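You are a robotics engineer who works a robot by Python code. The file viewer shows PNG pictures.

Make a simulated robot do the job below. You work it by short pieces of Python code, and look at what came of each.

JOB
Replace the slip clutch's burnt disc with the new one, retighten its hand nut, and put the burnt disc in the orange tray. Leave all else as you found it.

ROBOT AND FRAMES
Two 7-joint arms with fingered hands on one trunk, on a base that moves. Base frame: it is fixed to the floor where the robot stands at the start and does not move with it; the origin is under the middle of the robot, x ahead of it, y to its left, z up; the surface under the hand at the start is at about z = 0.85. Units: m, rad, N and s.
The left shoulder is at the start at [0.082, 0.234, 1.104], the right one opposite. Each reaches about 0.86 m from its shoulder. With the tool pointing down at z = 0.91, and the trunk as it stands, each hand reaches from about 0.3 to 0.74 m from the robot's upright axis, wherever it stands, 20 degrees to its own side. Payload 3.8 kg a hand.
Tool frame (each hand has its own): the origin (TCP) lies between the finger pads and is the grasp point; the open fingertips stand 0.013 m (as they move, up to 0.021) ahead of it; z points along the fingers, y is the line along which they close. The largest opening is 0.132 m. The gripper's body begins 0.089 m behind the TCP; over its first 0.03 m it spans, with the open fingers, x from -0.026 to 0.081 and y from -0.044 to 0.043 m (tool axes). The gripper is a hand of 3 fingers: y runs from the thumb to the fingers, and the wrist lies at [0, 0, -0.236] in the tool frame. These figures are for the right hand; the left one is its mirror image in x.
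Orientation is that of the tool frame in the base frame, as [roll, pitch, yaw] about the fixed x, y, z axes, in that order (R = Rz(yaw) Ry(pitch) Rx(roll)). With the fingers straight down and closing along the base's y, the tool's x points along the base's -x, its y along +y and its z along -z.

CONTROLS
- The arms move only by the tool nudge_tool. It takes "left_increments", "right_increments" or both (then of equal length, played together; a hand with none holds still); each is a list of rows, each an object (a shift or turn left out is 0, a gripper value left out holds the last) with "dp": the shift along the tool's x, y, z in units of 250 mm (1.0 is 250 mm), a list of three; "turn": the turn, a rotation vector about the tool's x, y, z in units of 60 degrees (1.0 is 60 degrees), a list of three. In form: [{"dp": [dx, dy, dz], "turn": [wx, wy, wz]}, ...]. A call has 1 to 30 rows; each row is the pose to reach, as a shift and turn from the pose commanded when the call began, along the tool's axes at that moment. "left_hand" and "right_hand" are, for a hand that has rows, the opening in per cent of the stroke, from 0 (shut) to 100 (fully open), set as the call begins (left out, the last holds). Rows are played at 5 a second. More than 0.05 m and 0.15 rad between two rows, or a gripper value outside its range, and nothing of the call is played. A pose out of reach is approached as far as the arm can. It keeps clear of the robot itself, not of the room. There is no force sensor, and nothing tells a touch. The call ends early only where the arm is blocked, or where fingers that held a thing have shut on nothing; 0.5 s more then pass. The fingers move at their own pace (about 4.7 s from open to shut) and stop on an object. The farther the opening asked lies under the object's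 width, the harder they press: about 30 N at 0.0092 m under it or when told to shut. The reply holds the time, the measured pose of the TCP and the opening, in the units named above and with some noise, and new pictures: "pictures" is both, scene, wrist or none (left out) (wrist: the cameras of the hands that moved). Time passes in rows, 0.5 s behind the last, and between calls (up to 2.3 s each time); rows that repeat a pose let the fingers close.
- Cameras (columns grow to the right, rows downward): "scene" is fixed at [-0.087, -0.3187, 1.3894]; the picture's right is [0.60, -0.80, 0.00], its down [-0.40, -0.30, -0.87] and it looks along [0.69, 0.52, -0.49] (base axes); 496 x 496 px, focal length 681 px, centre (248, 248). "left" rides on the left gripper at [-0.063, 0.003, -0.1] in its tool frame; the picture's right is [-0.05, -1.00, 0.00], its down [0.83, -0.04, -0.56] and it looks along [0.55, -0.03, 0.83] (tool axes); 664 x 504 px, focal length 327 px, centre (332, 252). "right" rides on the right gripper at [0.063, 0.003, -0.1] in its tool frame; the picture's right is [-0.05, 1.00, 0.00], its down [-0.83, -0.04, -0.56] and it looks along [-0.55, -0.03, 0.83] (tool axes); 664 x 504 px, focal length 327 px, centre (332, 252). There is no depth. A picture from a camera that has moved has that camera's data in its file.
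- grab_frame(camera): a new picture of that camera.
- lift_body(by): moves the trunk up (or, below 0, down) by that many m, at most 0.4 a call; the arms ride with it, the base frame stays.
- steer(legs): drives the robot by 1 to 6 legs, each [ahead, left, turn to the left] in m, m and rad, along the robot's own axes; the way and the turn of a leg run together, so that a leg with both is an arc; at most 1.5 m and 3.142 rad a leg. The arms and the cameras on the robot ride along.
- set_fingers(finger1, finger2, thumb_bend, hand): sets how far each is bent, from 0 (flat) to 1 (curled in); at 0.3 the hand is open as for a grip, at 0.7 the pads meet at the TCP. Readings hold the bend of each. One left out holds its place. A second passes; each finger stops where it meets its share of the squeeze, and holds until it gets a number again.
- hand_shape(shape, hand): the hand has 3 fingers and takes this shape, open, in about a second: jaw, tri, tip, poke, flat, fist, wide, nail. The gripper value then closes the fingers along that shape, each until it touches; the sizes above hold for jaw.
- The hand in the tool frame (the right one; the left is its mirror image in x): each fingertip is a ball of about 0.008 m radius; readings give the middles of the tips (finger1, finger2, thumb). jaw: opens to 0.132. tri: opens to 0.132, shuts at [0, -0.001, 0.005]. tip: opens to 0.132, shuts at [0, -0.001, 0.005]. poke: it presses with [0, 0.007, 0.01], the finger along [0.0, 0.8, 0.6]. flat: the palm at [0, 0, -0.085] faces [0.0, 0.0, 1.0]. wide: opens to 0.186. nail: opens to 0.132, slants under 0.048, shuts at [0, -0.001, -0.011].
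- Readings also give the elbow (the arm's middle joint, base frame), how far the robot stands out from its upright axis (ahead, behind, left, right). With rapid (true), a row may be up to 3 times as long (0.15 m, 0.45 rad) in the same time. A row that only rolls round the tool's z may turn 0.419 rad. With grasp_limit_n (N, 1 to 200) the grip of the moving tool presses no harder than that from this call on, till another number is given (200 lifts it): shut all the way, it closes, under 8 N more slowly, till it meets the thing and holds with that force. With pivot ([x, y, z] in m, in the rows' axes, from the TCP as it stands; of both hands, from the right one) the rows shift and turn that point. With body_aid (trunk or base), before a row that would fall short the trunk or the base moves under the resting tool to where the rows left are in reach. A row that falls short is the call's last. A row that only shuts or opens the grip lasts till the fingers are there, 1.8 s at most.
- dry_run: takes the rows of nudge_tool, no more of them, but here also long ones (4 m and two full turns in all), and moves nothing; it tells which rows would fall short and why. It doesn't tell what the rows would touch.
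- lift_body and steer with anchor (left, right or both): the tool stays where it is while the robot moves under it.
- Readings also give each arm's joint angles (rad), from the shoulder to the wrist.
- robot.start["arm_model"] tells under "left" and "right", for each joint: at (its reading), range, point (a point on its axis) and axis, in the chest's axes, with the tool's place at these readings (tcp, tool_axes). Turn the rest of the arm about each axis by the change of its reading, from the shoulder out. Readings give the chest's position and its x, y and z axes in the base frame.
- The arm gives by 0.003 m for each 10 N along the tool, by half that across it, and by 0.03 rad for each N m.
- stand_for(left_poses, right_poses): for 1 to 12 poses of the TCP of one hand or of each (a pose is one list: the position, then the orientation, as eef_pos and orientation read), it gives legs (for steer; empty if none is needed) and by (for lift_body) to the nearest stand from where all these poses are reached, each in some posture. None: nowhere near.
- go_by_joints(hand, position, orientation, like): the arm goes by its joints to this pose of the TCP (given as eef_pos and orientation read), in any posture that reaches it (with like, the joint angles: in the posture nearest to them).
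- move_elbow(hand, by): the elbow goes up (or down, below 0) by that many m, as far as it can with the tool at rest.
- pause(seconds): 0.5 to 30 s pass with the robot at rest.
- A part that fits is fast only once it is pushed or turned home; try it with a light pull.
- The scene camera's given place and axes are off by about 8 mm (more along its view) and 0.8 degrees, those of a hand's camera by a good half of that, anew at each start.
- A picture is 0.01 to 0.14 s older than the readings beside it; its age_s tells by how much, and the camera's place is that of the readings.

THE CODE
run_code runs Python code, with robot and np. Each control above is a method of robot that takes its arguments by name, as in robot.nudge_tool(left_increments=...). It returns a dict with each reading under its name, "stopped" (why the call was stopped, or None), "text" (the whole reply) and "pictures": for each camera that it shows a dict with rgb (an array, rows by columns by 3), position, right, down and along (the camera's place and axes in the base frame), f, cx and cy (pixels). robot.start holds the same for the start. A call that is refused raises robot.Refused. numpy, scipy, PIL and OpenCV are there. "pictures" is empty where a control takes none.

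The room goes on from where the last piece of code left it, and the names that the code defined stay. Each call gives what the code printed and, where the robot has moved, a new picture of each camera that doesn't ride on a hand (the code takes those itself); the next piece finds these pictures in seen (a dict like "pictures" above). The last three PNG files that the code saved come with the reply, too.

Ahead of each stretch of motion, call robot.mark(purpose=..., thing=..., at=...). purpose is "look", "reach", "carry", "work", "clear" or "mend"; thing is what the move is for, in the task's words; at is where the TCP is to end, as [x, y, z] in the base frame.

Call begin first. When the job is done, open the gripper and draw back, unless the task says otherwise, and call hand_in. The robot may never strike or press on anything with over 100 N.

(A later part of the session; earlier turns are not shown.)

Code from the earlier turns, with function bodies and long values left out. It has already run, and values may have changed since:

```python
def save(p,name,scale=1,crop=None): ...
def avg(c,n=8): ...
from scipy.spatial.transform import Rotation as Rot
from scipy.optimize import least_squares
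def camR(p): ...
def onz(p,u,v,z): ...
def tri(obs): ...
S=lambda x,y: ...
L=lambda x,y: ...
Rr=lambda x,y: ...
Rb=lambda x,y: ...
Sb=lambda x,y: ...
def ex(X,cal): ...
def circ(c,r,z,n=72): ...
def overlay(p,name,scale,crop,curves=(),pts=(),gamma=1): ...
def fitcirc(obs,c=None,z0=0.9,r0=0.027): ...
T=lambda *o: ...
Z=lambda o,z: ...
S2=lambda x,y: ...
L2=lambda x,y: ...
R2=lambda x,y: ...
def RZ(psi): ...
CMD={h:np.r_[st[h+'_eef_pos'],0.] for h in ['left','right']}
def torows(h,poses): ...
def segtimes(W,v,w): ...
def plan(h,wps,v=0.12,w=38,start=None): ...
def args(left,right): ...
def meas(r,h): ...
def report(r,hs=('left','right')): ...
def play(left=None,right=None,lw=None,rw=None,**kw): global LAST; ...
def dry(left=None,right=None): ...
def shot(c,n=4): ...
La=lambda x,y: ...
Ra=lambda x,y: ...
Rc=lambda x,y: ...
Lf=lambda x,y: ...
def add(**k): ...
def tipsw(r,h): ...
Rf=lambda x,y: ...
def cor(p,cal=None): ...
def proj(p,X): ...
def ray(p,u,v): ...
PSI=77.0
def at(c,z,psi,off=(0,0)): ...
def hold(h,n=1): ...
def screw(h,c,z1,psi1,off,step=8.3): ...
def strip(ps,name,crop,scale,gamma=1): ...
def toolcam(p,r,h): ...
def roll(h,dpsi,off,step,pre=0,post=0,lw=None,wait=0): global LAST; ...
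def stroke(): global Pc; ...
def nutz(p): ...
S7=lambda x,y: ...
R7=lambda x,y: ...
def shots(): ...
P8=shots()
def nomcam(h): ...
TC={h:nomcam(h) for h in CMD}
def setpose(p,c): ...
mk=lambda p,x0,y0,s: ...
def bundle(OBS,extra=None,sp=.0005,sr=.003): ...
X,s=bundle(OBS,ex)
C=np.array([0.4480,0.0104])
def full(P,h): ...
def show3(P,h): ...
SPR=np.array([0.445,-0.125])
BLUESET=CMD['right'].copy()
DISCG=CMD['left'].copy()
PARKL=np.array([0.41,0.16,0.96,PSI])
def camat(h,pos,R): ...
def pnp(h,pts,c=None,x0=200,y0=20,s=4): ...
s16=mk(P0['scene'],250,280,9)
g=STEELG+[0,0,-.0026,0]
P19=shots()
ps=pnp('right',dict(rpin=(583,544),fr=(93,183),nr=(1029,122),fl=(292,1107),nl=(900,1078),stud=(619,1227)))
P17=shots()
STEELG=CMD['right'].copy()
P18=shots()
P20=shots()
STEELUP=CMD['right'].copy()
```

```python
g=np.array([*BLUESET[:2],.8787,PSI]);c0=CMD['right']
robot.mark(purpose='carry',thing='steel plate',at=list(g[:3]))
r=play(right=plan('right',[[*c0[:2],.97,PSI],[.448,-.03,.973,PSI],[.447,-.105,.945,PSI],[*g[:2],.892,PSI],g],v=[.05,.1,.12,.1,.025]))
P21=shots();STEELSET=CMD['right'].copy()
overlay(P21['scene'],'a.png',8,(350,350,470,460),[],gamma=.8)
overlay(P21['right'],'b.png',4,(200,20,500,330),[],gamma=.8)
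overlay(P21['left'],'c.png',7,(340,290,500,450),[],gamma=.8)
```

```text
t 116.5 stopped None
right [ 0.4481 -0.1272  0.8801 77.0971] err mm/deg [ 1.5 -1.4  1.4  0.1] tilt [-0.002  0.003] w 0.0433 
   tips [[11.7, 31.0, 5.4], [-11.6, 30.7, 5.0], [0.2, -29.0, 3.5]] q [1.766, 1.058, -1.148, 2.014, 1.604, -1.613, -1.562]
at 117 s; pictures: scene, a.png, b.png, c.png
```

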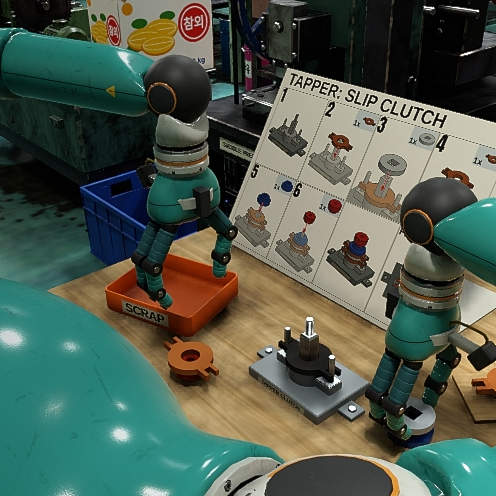

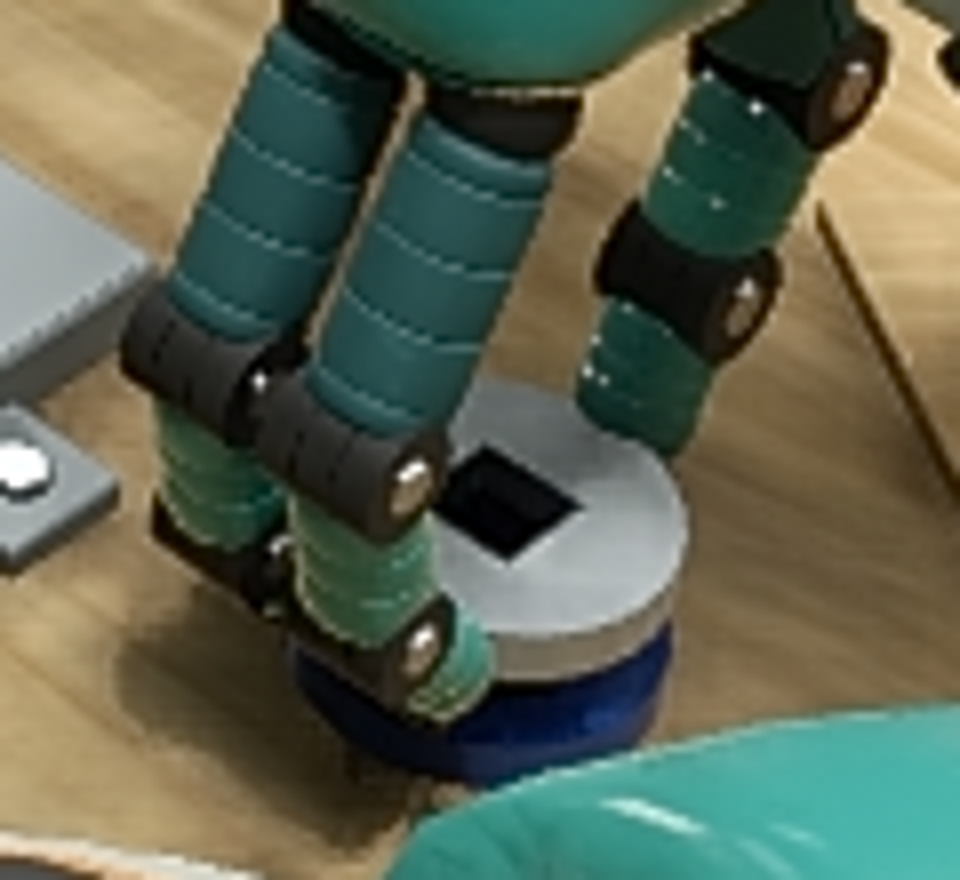

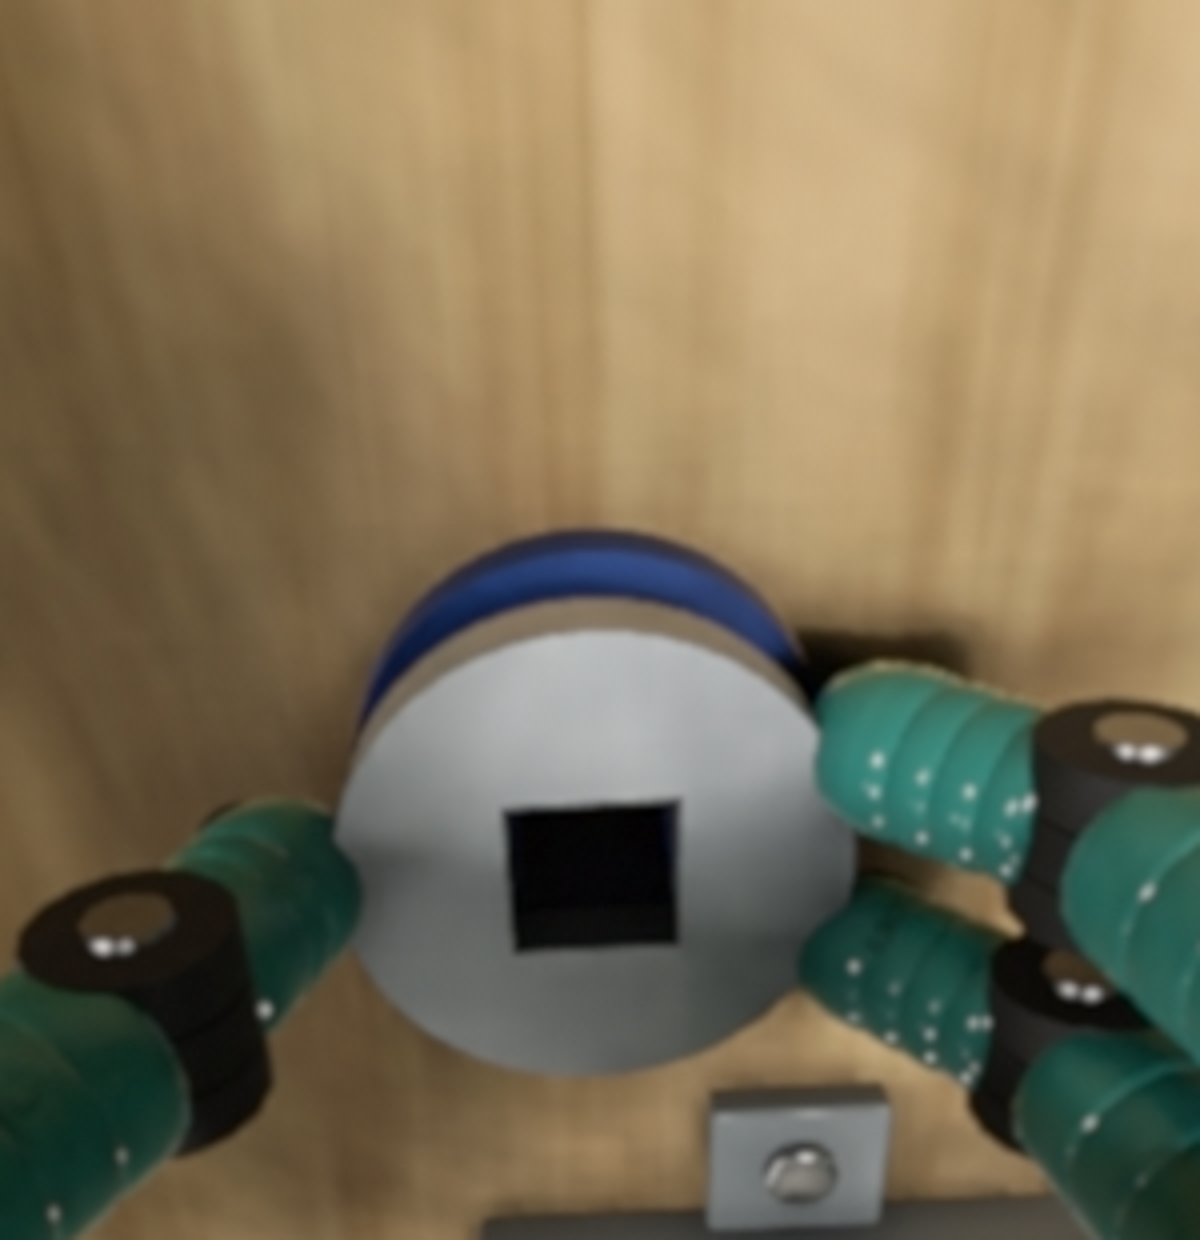

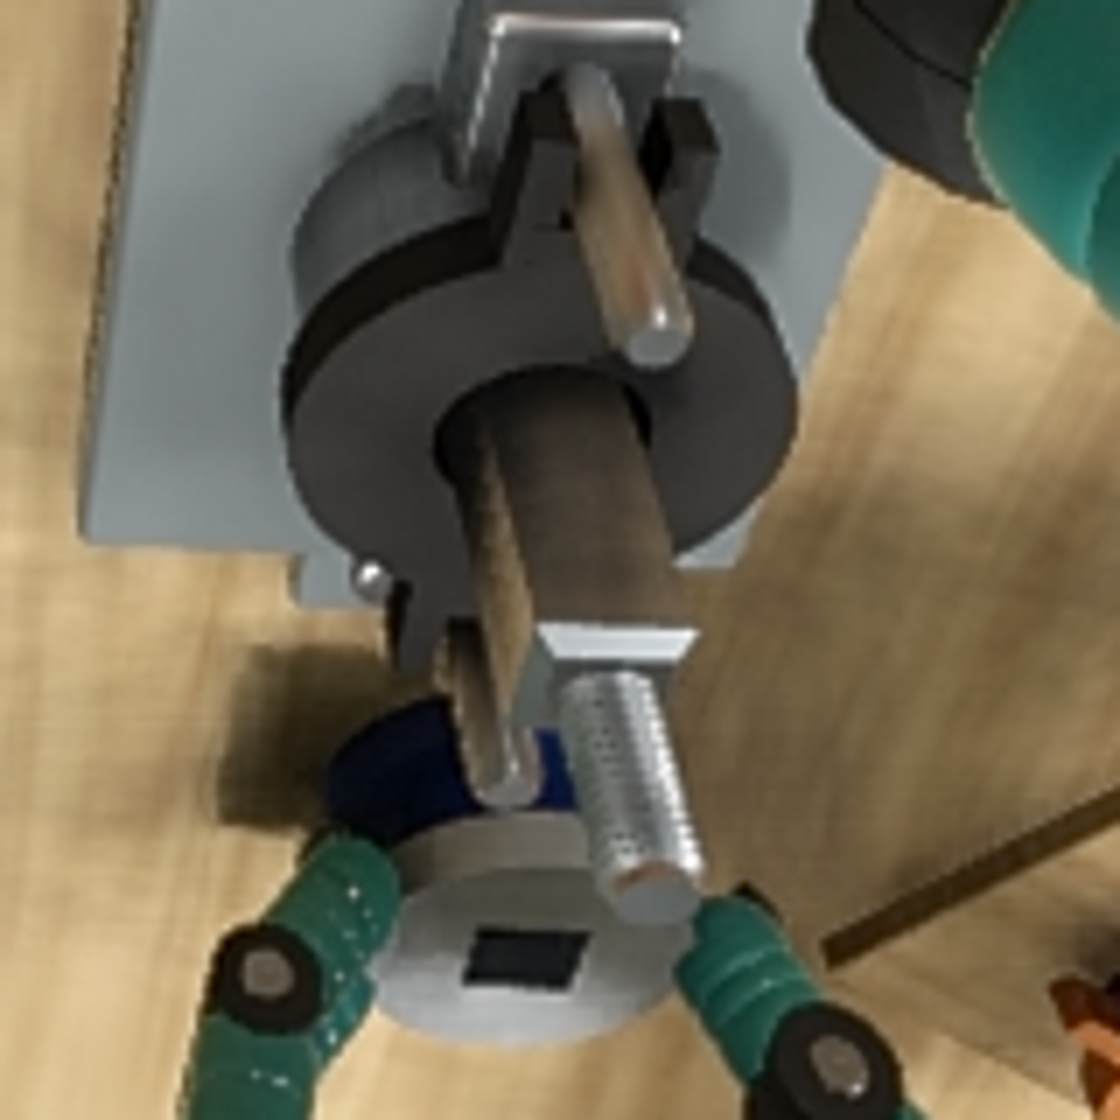

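```python
NEWP=np.array([.564,-.1948]);PSN=131.4
g=at(NEWP,.893,PSN,(0,.0015))
robot.mark(purpose='clear',thing='steel plate',at=[*CMD['right'][:2],CMD['right'][2]])
r=play(right=hold('right'),rw=0.072)
P22=shots()
robot.mark(purpose='reach',thing='new disc',at=list(g[:3]))
r=play(right=plan('right',[[*CMD['right'][:2],.905,PSI],[.47,-.14,.92,88],[.55,-.187,.915,126],g],v=[.07,.12,.14,.07]))
g=DISCG+[-.0003,0,-.016,0]
robot.mark(purpose='reach',thing='burnt disc',at=list(g[:3]))
r=play(plan('left',[[.447,.04,.972,PSI],[*g[:2],.95,PSI],g],v=[.15,.1,.07]))
P23=shots();show3(P23,'left')
overlay(P23['right'],'b.png',4,(200,20,500,330),[circ(NEWP,.028,.875),circ(NEWP,.012,.875)],[X[n] for n in ['p1o','p2o','q1o','q2o']],gamma=.8)
```

```text
t 117.9 stopped None
right [ 0.4481 -0.1272  0.8803 77.0974] err mm/deg [ 1.5 -1.4  1.6  0.1] tilt [-0.002  0.004] w 0.0706 
   tips [[12.5, 42.7, 4.6], [-12.4, 42.7, 4.0], [0.2, -44.8, 4.0]] q [1.766, 1.058, -1.148, 2.014, 1.606, -1.613, -1.562]
t 120.9 stopped None
right [  0.5639  -0.194    0.8952 131.643 ] err mm/deg [-1.2 -0.2  2.2  0.2] tilt [0.005 0.   ] w 0.0706 
   tips [[12.5, 42.7, 4.6], [-12.4, 42.7, 4.0], [0.2, -44.8, 4.0]] q [1.77, 1.047, -1.117, 1.552, 1.574, -1.656, -2.965]
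t 123.7 stopped None
left [ 0.4488  0.01    0.8926 77.2687] err mm/deg [ 0.5 -0.2  0.3  0.3] tilt [-0.002  0.   ] w 0.0711 
   tips [[-12.1, 44.0, 4.4], [11.5, 44.1, 5.0], [-0.5, -44.6, 3.6]] q [2.121, 0.768, -1.491, 1.805, -1.386, 1.407, 1.251]
at 124 s; pictures: scene, a.png, c.png, b.png
```

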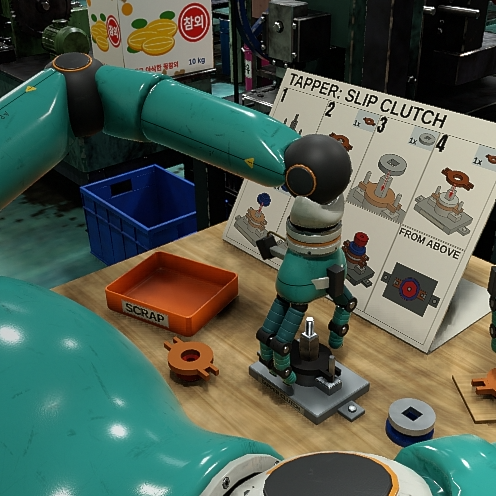

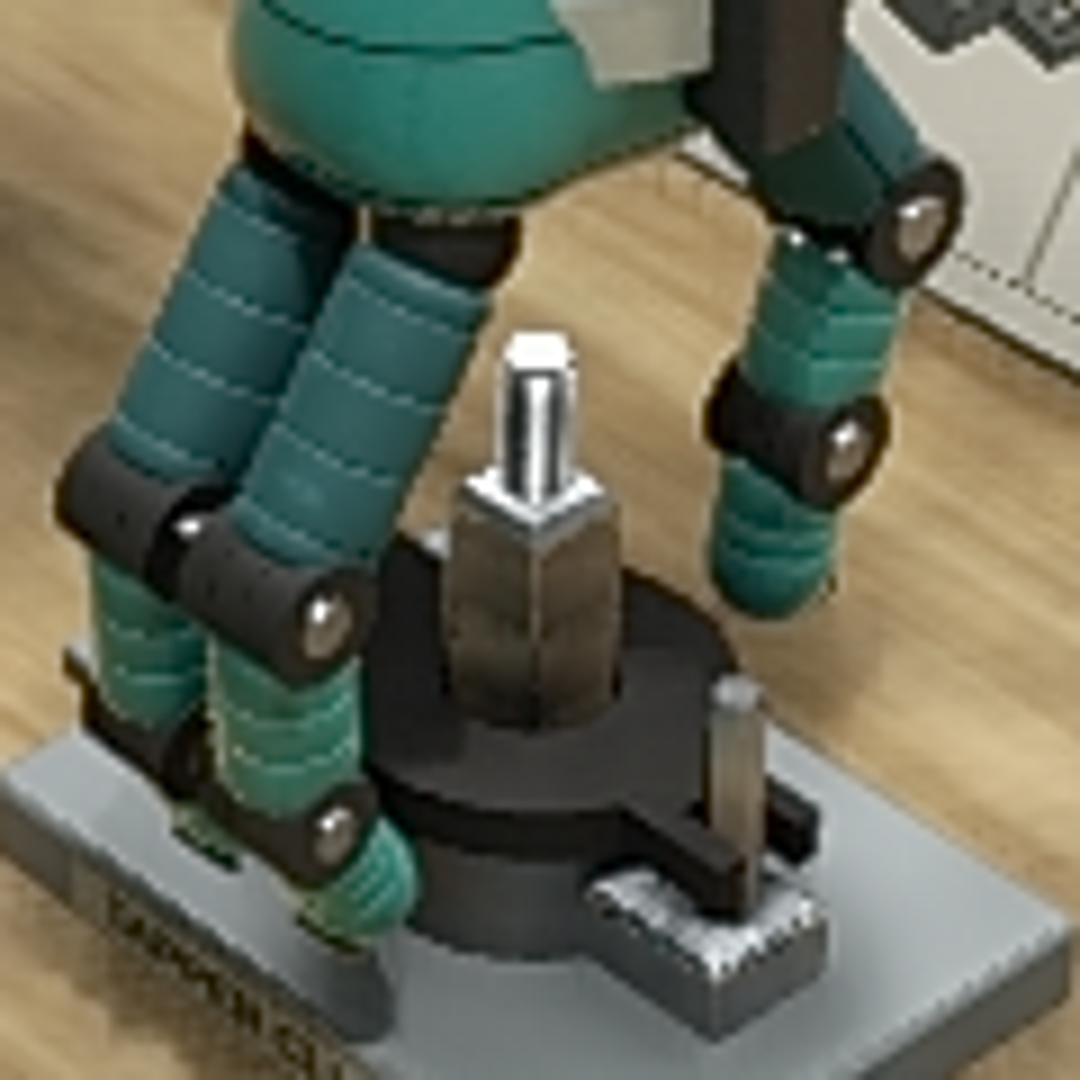

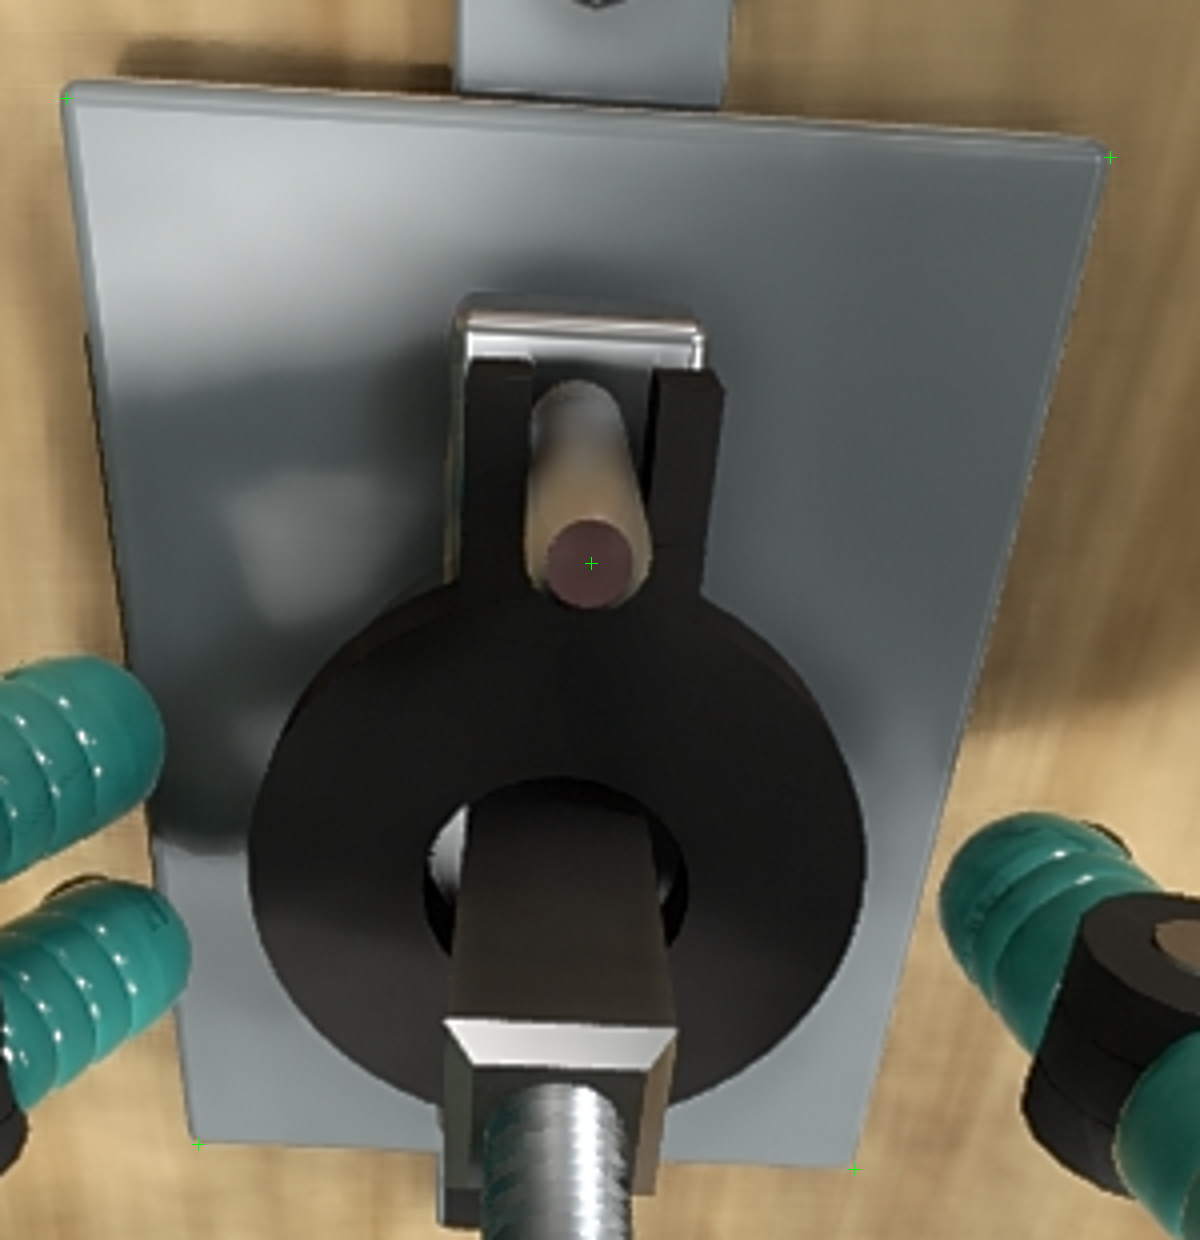

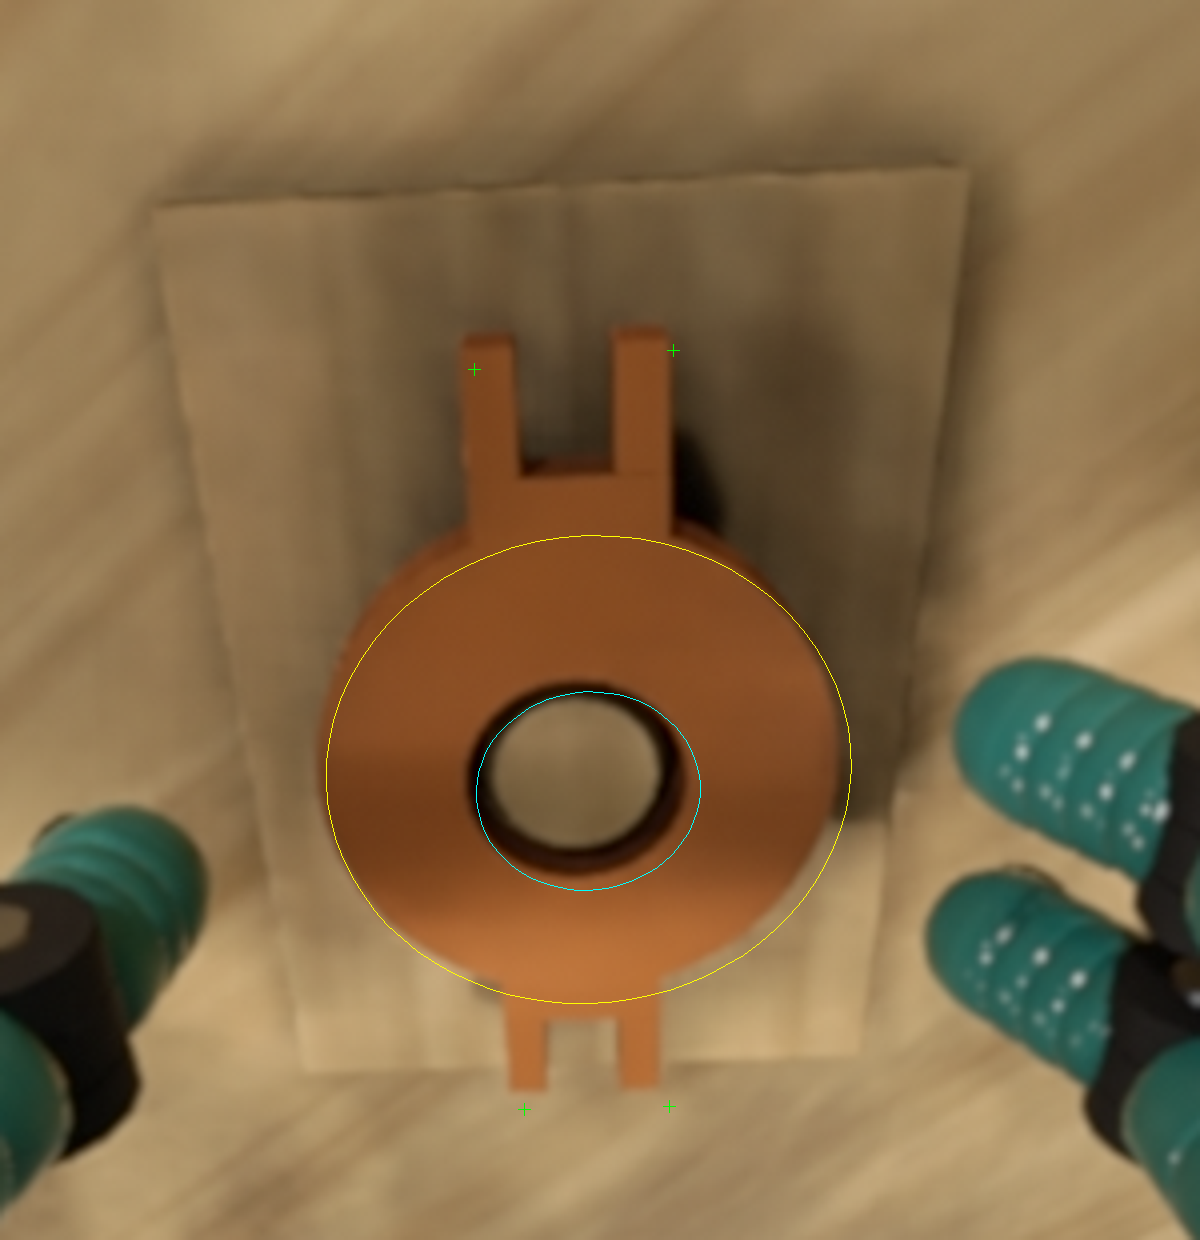

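```python
r=play(hold('left'),lw=0,grasp_limit_n=18)
BURNTG=CMD['left'].copy()
robot.mark(purpose='carry',thing='burnt disc',at=[.487,.26,.87])
r=play(plan('left',[BURNTG+[0,0,.046,0]],v=.03))
P24=shots();show3(P24,'left')
l8=mk(P8['left'],0,0,2)
TR=[T(S2(212,580),L2(380,355)),T(S2(380,637),L2(688,337),l8(762,240)),T(S2(475,550),L2(675,0),l8(1275,88)),T(S2(316,503),L2(275,25))]
for t in TR: print(t)
print('floor',T(S2(318,543),L2(322,45)))
k=mk(P20['left'],*(proj(cor(P20['left']),[*C,.915])[0].astype(int)-[75,70]),7);rr=mk(P20['right'],200,20,4)
for o in [(s16(398,493),rr(1140,733)),(s16(803,197),rr(127,922))]:
    w=T(*o);print('knuckle',RZ(PSI).T@(w[0]-STEELUP[:3]),w[1])
save(P24['scene'],'b.png',8,(95,240,250,345))
```

```text
t 125.4 stopped None
left [ 0.449   0.0099  0.8927 77.2687] err mm/deg [ 0.7 -0.3  0.4  0.3] tilt [-0.    -0.002] w 0.0477 
   tips [[-11.6, 32.2, 5.2], [12.5, 32.3, 5.0], [-0.4, -32.7, 3.7]] q [2.121, 0.768, -1.491, 1.805, -1.386, 1.407, 1.251]
t 127.7 stopped None
left [ 0.4501  0.0103  0.94   77.2685] err mm/deg [1.8 0.1 1.7 0.3] tilt [-0.002 -0.002] w 0.0478 
   tips [[-11.6, 32.2, 5.2], [12.5, 32.3, 5.0], [0.0, -31.9, 3.8]] q [2.183, 0.789, -1.438, 1.785, -1.309, 1.48, 1.23]
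(array([0.4139, 0.3281, 0.8849]), [array([-0.4, -0.2]), array([ 0.6, -0.4])])
(array([0.4312, 0.1855, 0.8849]), [array([-0.5, -0.4]), array([ 0.2, -1.6]), array([-2. ,  1.4])])
(array([0.5526, 0.1994, 0.8876]), [array([ 0.4, -0.8]), array([-0.6, -1. ]), array([-5.1,  1.4])])
(array([0.5373, 0.3439, 0.8849]), [array([0.4, 0.1]), array([-0.7,  0.5])])
floor (array([0.5327, 0.3419, 0.8521]), [array([-0.1, -0. ]), array([ 0.1, -0.1])])
knuckle [ 0.0192  0.0442 -0.014 ] [array([0.6, 0.5]), array([0.8, 2.5])]
knuckle [ 0.0082 -0.0374 -0.0164] [array([0.1, 0.1]), array([0.3, 0.5])]
at 128 s; pictures: scene, a.png, c.png, b.png
```

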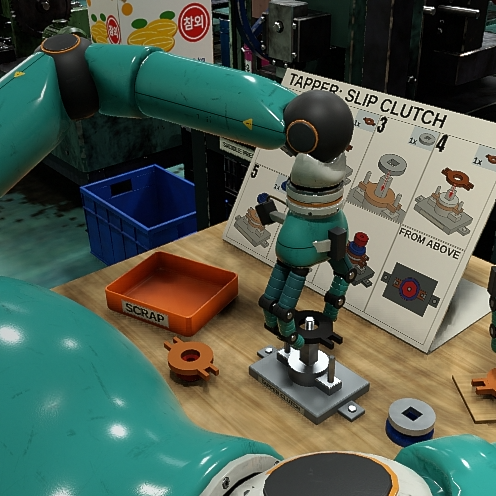

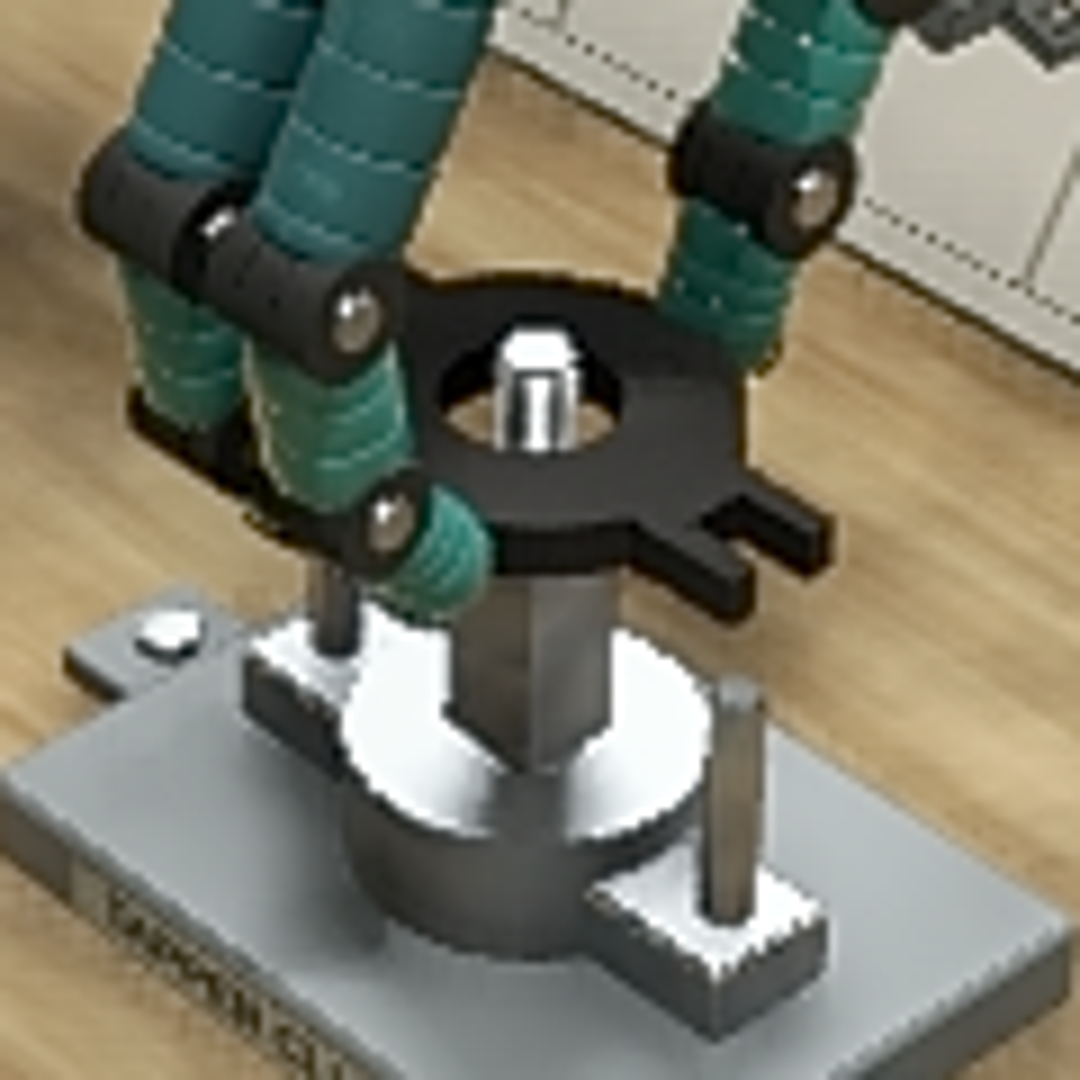

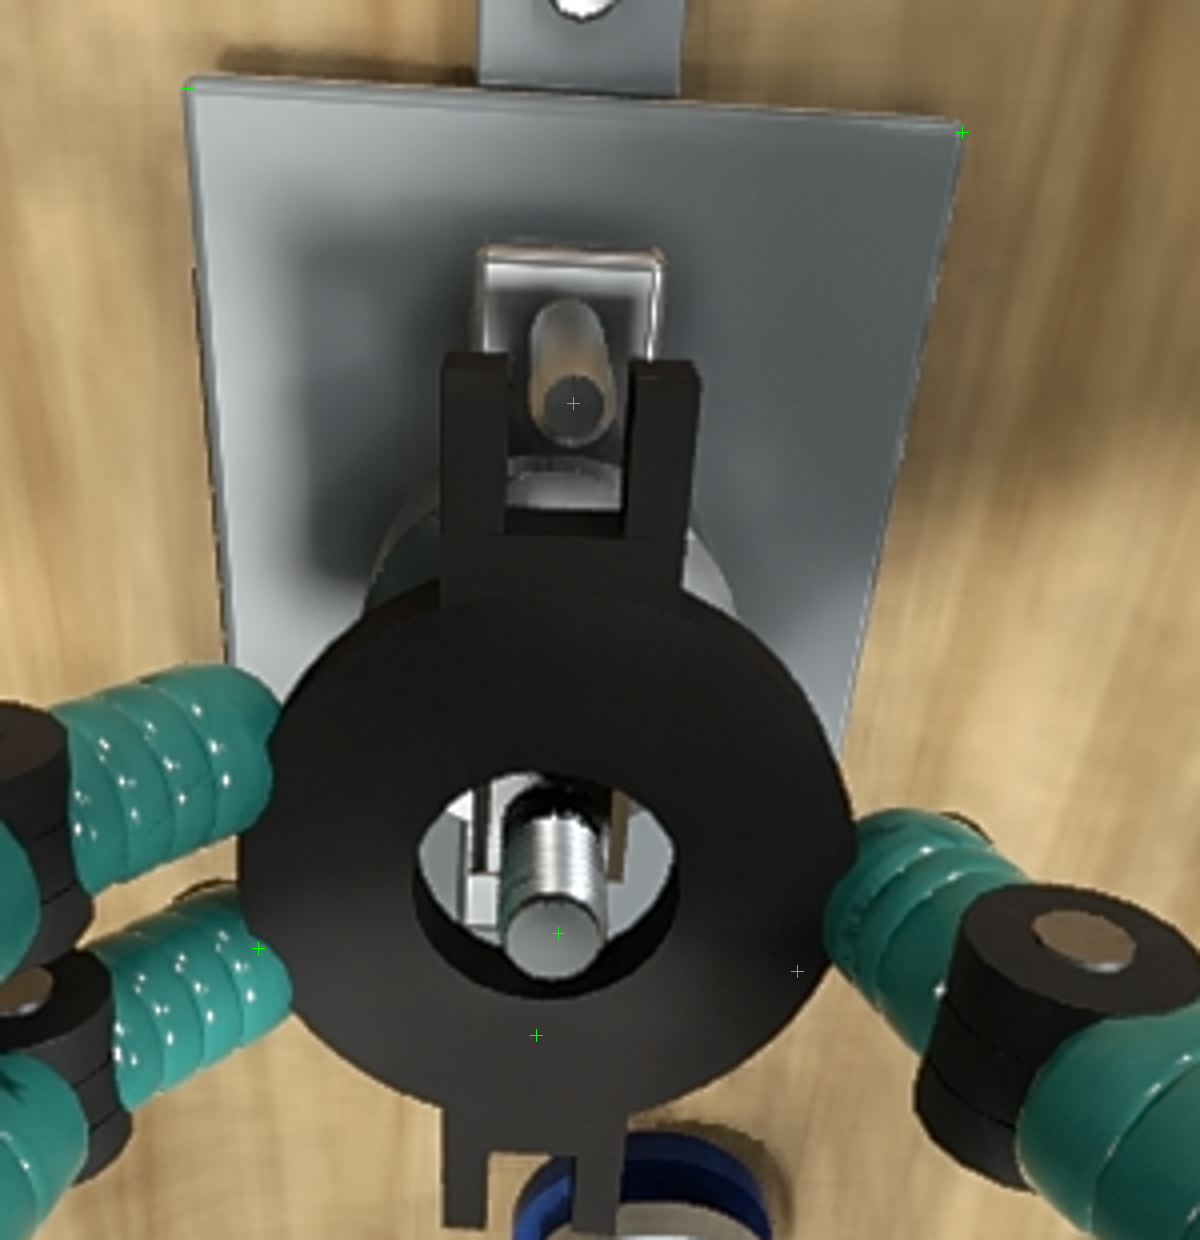

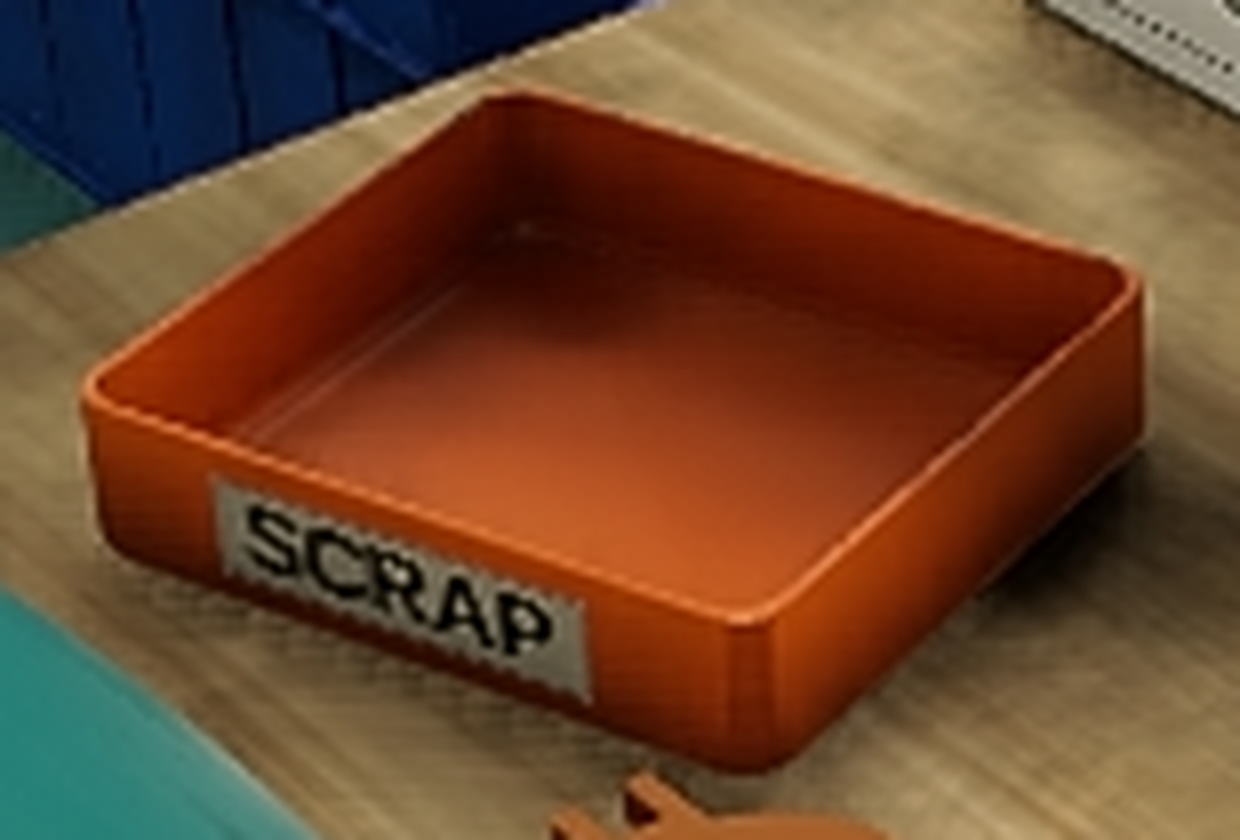

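```python
g=at([.484,.264],.8688,42,(0,.003));c0=CMD['left']
robot.mark(purpose='carry',thing='burnt disc',at=list(g[:3]))
r=play(plan('left',[[*c0[:2],.97,PSI],[.455,.055,.975,72],[.482,.225,.945,46],[*g[:2],.905,42],g],v=[.06,.11,.16,.1,.04]))
P25=shots()
robot.mark(purpose='clear',thing='burnt disc',at=list(PARKL[:3]))
r=play(hold('left'),lw=0.066)
P26=shots()
strip([P25['scene'],P26['scene']],'a.png',(95,200,250,345),5)
strip([P25['left'],P26['left']],'b.png',(100,0,564,450),2)
```

```text
t 132.0 stopped None
left [ 0.4846  0.2617  0.8693 42.2609] err mm/deg [-1.4 -0.1  0.5  0.3] tilt [-0.001 -0.   ] w 0.0478 
   tips [[-11.6, 32.2, 5.2], [12.5, 32.3, 5.0], [0.0, -31.9, 3.8]] q [1.888, 1.395, -1.457, 1.918, -1.442, 1.391, 0.098]
t 133.2 stopped None
left [ 0.4846  0.2617  0.8693 42.1464] err mm/deg [-1.4 -0.1  0.5  0.1] tilt [ 0. -0.] w 0.0658 
   tips [[-12.2, 40.8, 5.4], [11.7, 41.0, 4.7], [0.3, -41.6, 4.6]] q [1.887, 1.395, -1.457, 1.918, -1.442, 1.389, 0.096]
at 133 s; pictures: scene, a.png, b.png
```

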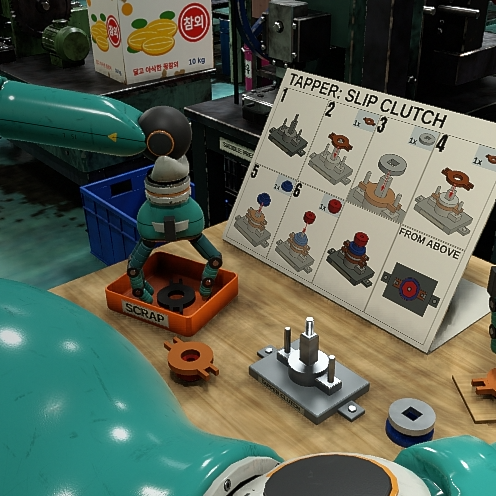

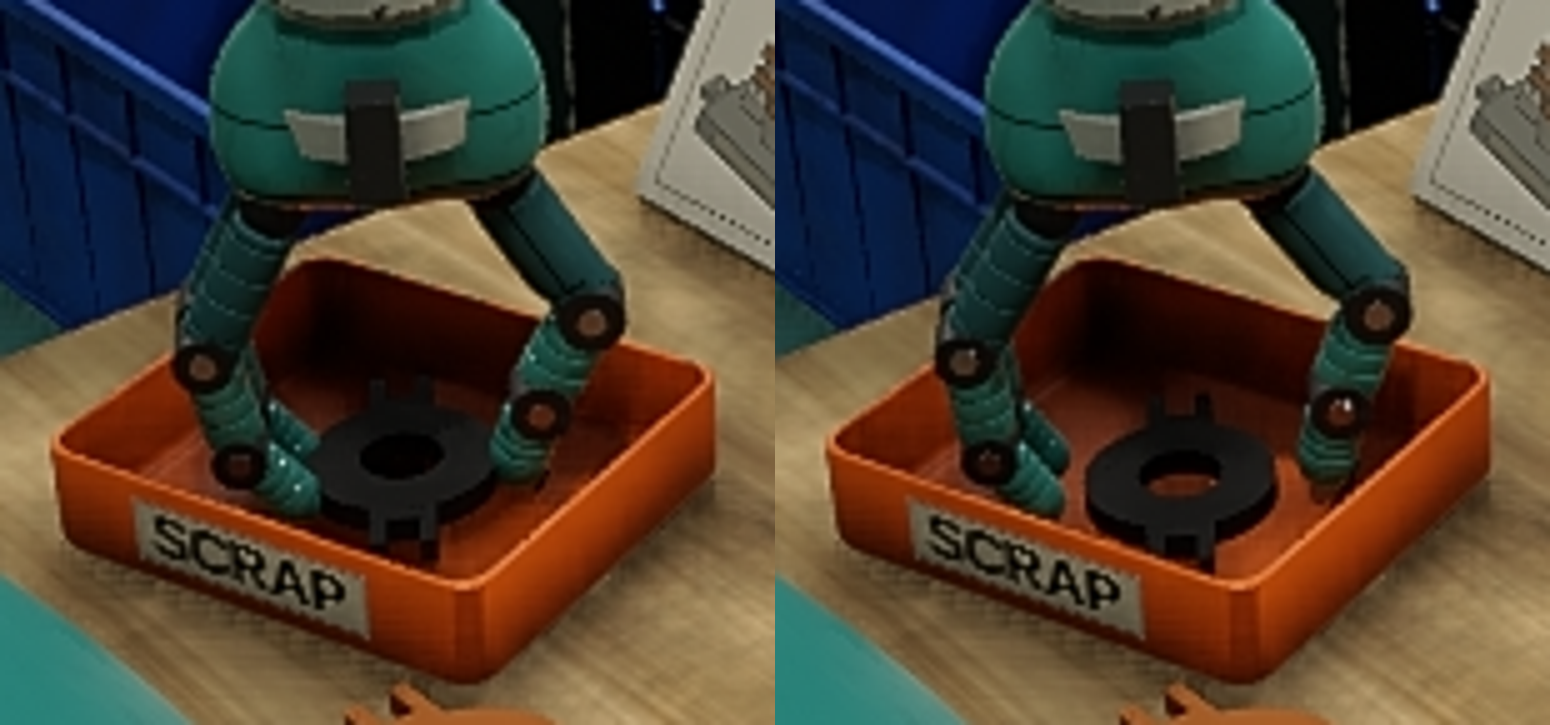

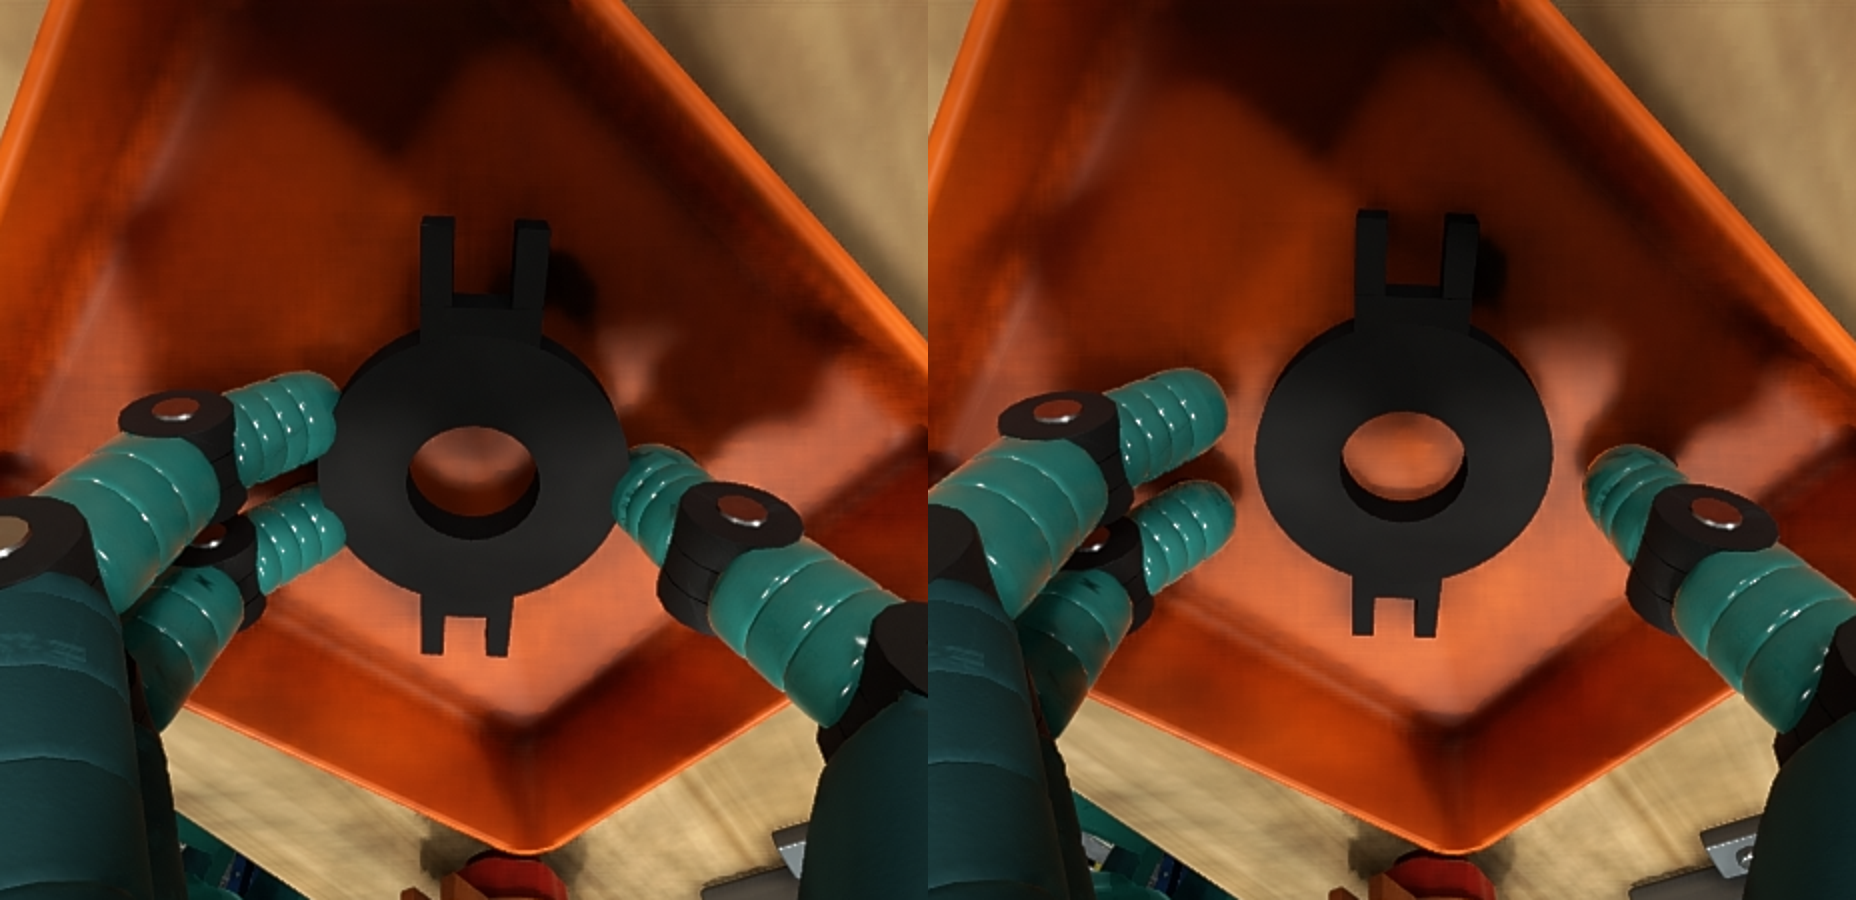

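```python
robot.mark(purpose='clear',thing='burnt disc',at=list(PARKL[:3]))
r=play(plan('left',[[*CMD['left'][:2],.92,42],PARKL],v=[.08,.13]),lw=0.070)
ps=pnp('left',dict(lpin=(579,494),nl=(108,92),fl=(1047,145),nr=(214,1068),fr=(830,1092),stud=(553,1183)),c=DISCG);q=camat('left',*ps)
for u,v in [(455,375),(522,376),(645,381),(716,385),(518,538),(635,543),(443,1230),(487,1231),(573,1235),(616,1236),(419,890),(684,890),(552,779),(243,865),(863,870)]:
    print(np.round(RZ(PSI).T@(onz(q,200+u/4,20+v/4,.9086)-[*C,.9086])*1000,1)[:2],end=' ')
def discmodel(h):
    s=1 if h=='left' else -1
    M=[(-43.2,9.4),(-43.2,4.5),(-43.2,-4.5),(-43.2,-9.4),(-31.6,4.5),(-31.6,-4.5),(31.6,4.5),(31.6,-4.5),(43.2,9.4),(43.2,4.5),(43.2,-4.5),(43.2,-9.4)]
    return np.c_[np.array(M)*s/1000,np.zeros(12)]
def inhand(h,M,uv,tilt=0.003,x0=200,y0=20,s=4):
    uv=np.array(uv)/s+[x0,y0];q=cor(TC[h])
    f=lambda x:np.r_[(proj(q,x[:3]+Rot.from_rotvec(x[3:]).apply(M))-uv).ravel()/.4,x[3:5]/tilt]
    r=least_squares(f,np.zeros(6),x_scale=.001)
    print('in tool mm',np.round(r.x[:3]*1000,1),'rot deg',np.degrees(r.x[3:]).round(2),'rms',np.sqrt(np.mean(r.fun[:-2]**2)).round(2)*.4);return r.x
print()
xl=inhand('left',discmodel('left'),[(436,372),(505,374),(627,379),(698,381),(502,537),(622,541),(489,1156),(574,1159),(443,1231),(486,1232),(573,1235),(617,1237)],tilt=.03)
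xn=inhand('right',discmodel('right'),[(459,347),(517,345),(613,341),(672,338),(521,478),(614,473),(546,1020),(617,1018),(510,1092),(547,1091),(620,1088),(659,1087)])
```

```text
t 135.9 stopped None
left [ 0.4097  0.1595  0.961  76.9247] err mm/deg [-0.3 -0.5  1.  -0.1] tilt [-0.002 -0.002] w 0.0693 
   tips [[-12.3, 42.7, 5.3], [12.4, 43.0, 4.8], [0.4, -44.4, 3.9]] q [2.154, 1.29, -1.393, 2.145, -1.244, 1.518, 1.093]
true-cmd mm [ 0.7 -0.3  0.1] rot deg [-0.02  0.06  0.06] res [-0.8 -0.3  0.3 -0.3 -0.2  0.1  0.6 -0.1 -0.5  0.3  0.6  0.3]
[-43.9   9.5] [-44.1   4.7] [-44.3  -4.2] [-44.3  -9.4] [-32.4   4.4] [-32.5  -4.6] [43.6  8.9] [43.4  4.1] [43.5 -5.3] [ 43.4 -10. ] [-0.  11.8] [ -1.4 -12.2] [-11.9   0.5] [-1.8 27.6] [ -4.3 -27.9] 
in tool mm [-1.5  1.8 -1.6] rot deg [ 0.58  0.42 -1.19] rms 0.384
in tool mm [ 2.1  0.7 17.6] rot deg [-0.   -0.12  0.49] rms 0.41200000000000003
at 136 s; pictures: scene
```

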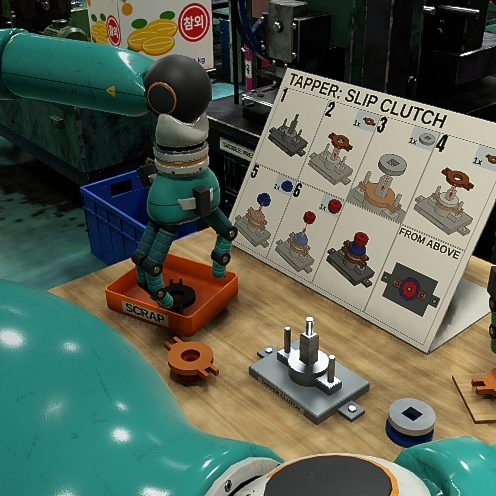

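```python
def discmodel(h):
    s=1 if h=='left' else -1;a,b,c,d=43.9,9.5,4.6,32.3
    M=[(-a,b),(-a,c),(-a,-c),(-a,-b),(-d,c),(-d,-c),(d,c),(d,-c),(a,b),(a,c),(a,-c),(a,-b)]
    return np.c_[np.array(M)*s/1000,np.zeros(12)]
xl=inhand('left',discmodel('left'),[(436,372),(505,374),(627,379),(698,381),(502,537),(622,541),(489,1156),(574,1159),(443,1231),(486,1232),(573,1235),(617,1237)],tilt=.03)
xn=inhand('right',discmodel('right'),[(459,347),(517,345),(613,341),(672,338),(521,478),(614,473),(546,1020),(617,1018),(510,1092),(547,1091),(620,1088),(659,1087)])
g=CMD['right']+np.r_[RZ(PSN)@(xn[:3]-[-.0002,.0016,0.0002]),-0.3];print(g)
robot.mark(purpose='reach',thing='new disc',at=list(g[:3]))
r=play(right=plan('right',[g],v=.04))
P27=shots();overlay(P27['right'],'b.png',4,(200,20,500,330),[],gamma=.8)
```

```text
in tool mm [-0.6  1.8 -0.2] rot deg [ 0.58  0.07 -1.2 ] rms 0.36400000000000005
in tool mm [ 1.   0.8 19.7] rot deg [-0.   -0.08  0.49] rms 0.376
[  0.5666  -0.1942   0.8735 131.1   ]
t 137.2 stopped None
right [  0.5661  -0.1943   0.8745 130.9548] err mm/deg [-0.5 -0.1  1.  -0.1] tilt [-0.001  0.   ] w 0.0706 
   tips [[12.5, 42.7, 4.6], [-12.4, 42.7, 4.0], [0.2, -44.8, 4.0]] q [1.752, 1.038, -1.14, 1.541, 1.56, -1.623, -2.964]
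at 137 s; pictures: scene, b.png
```

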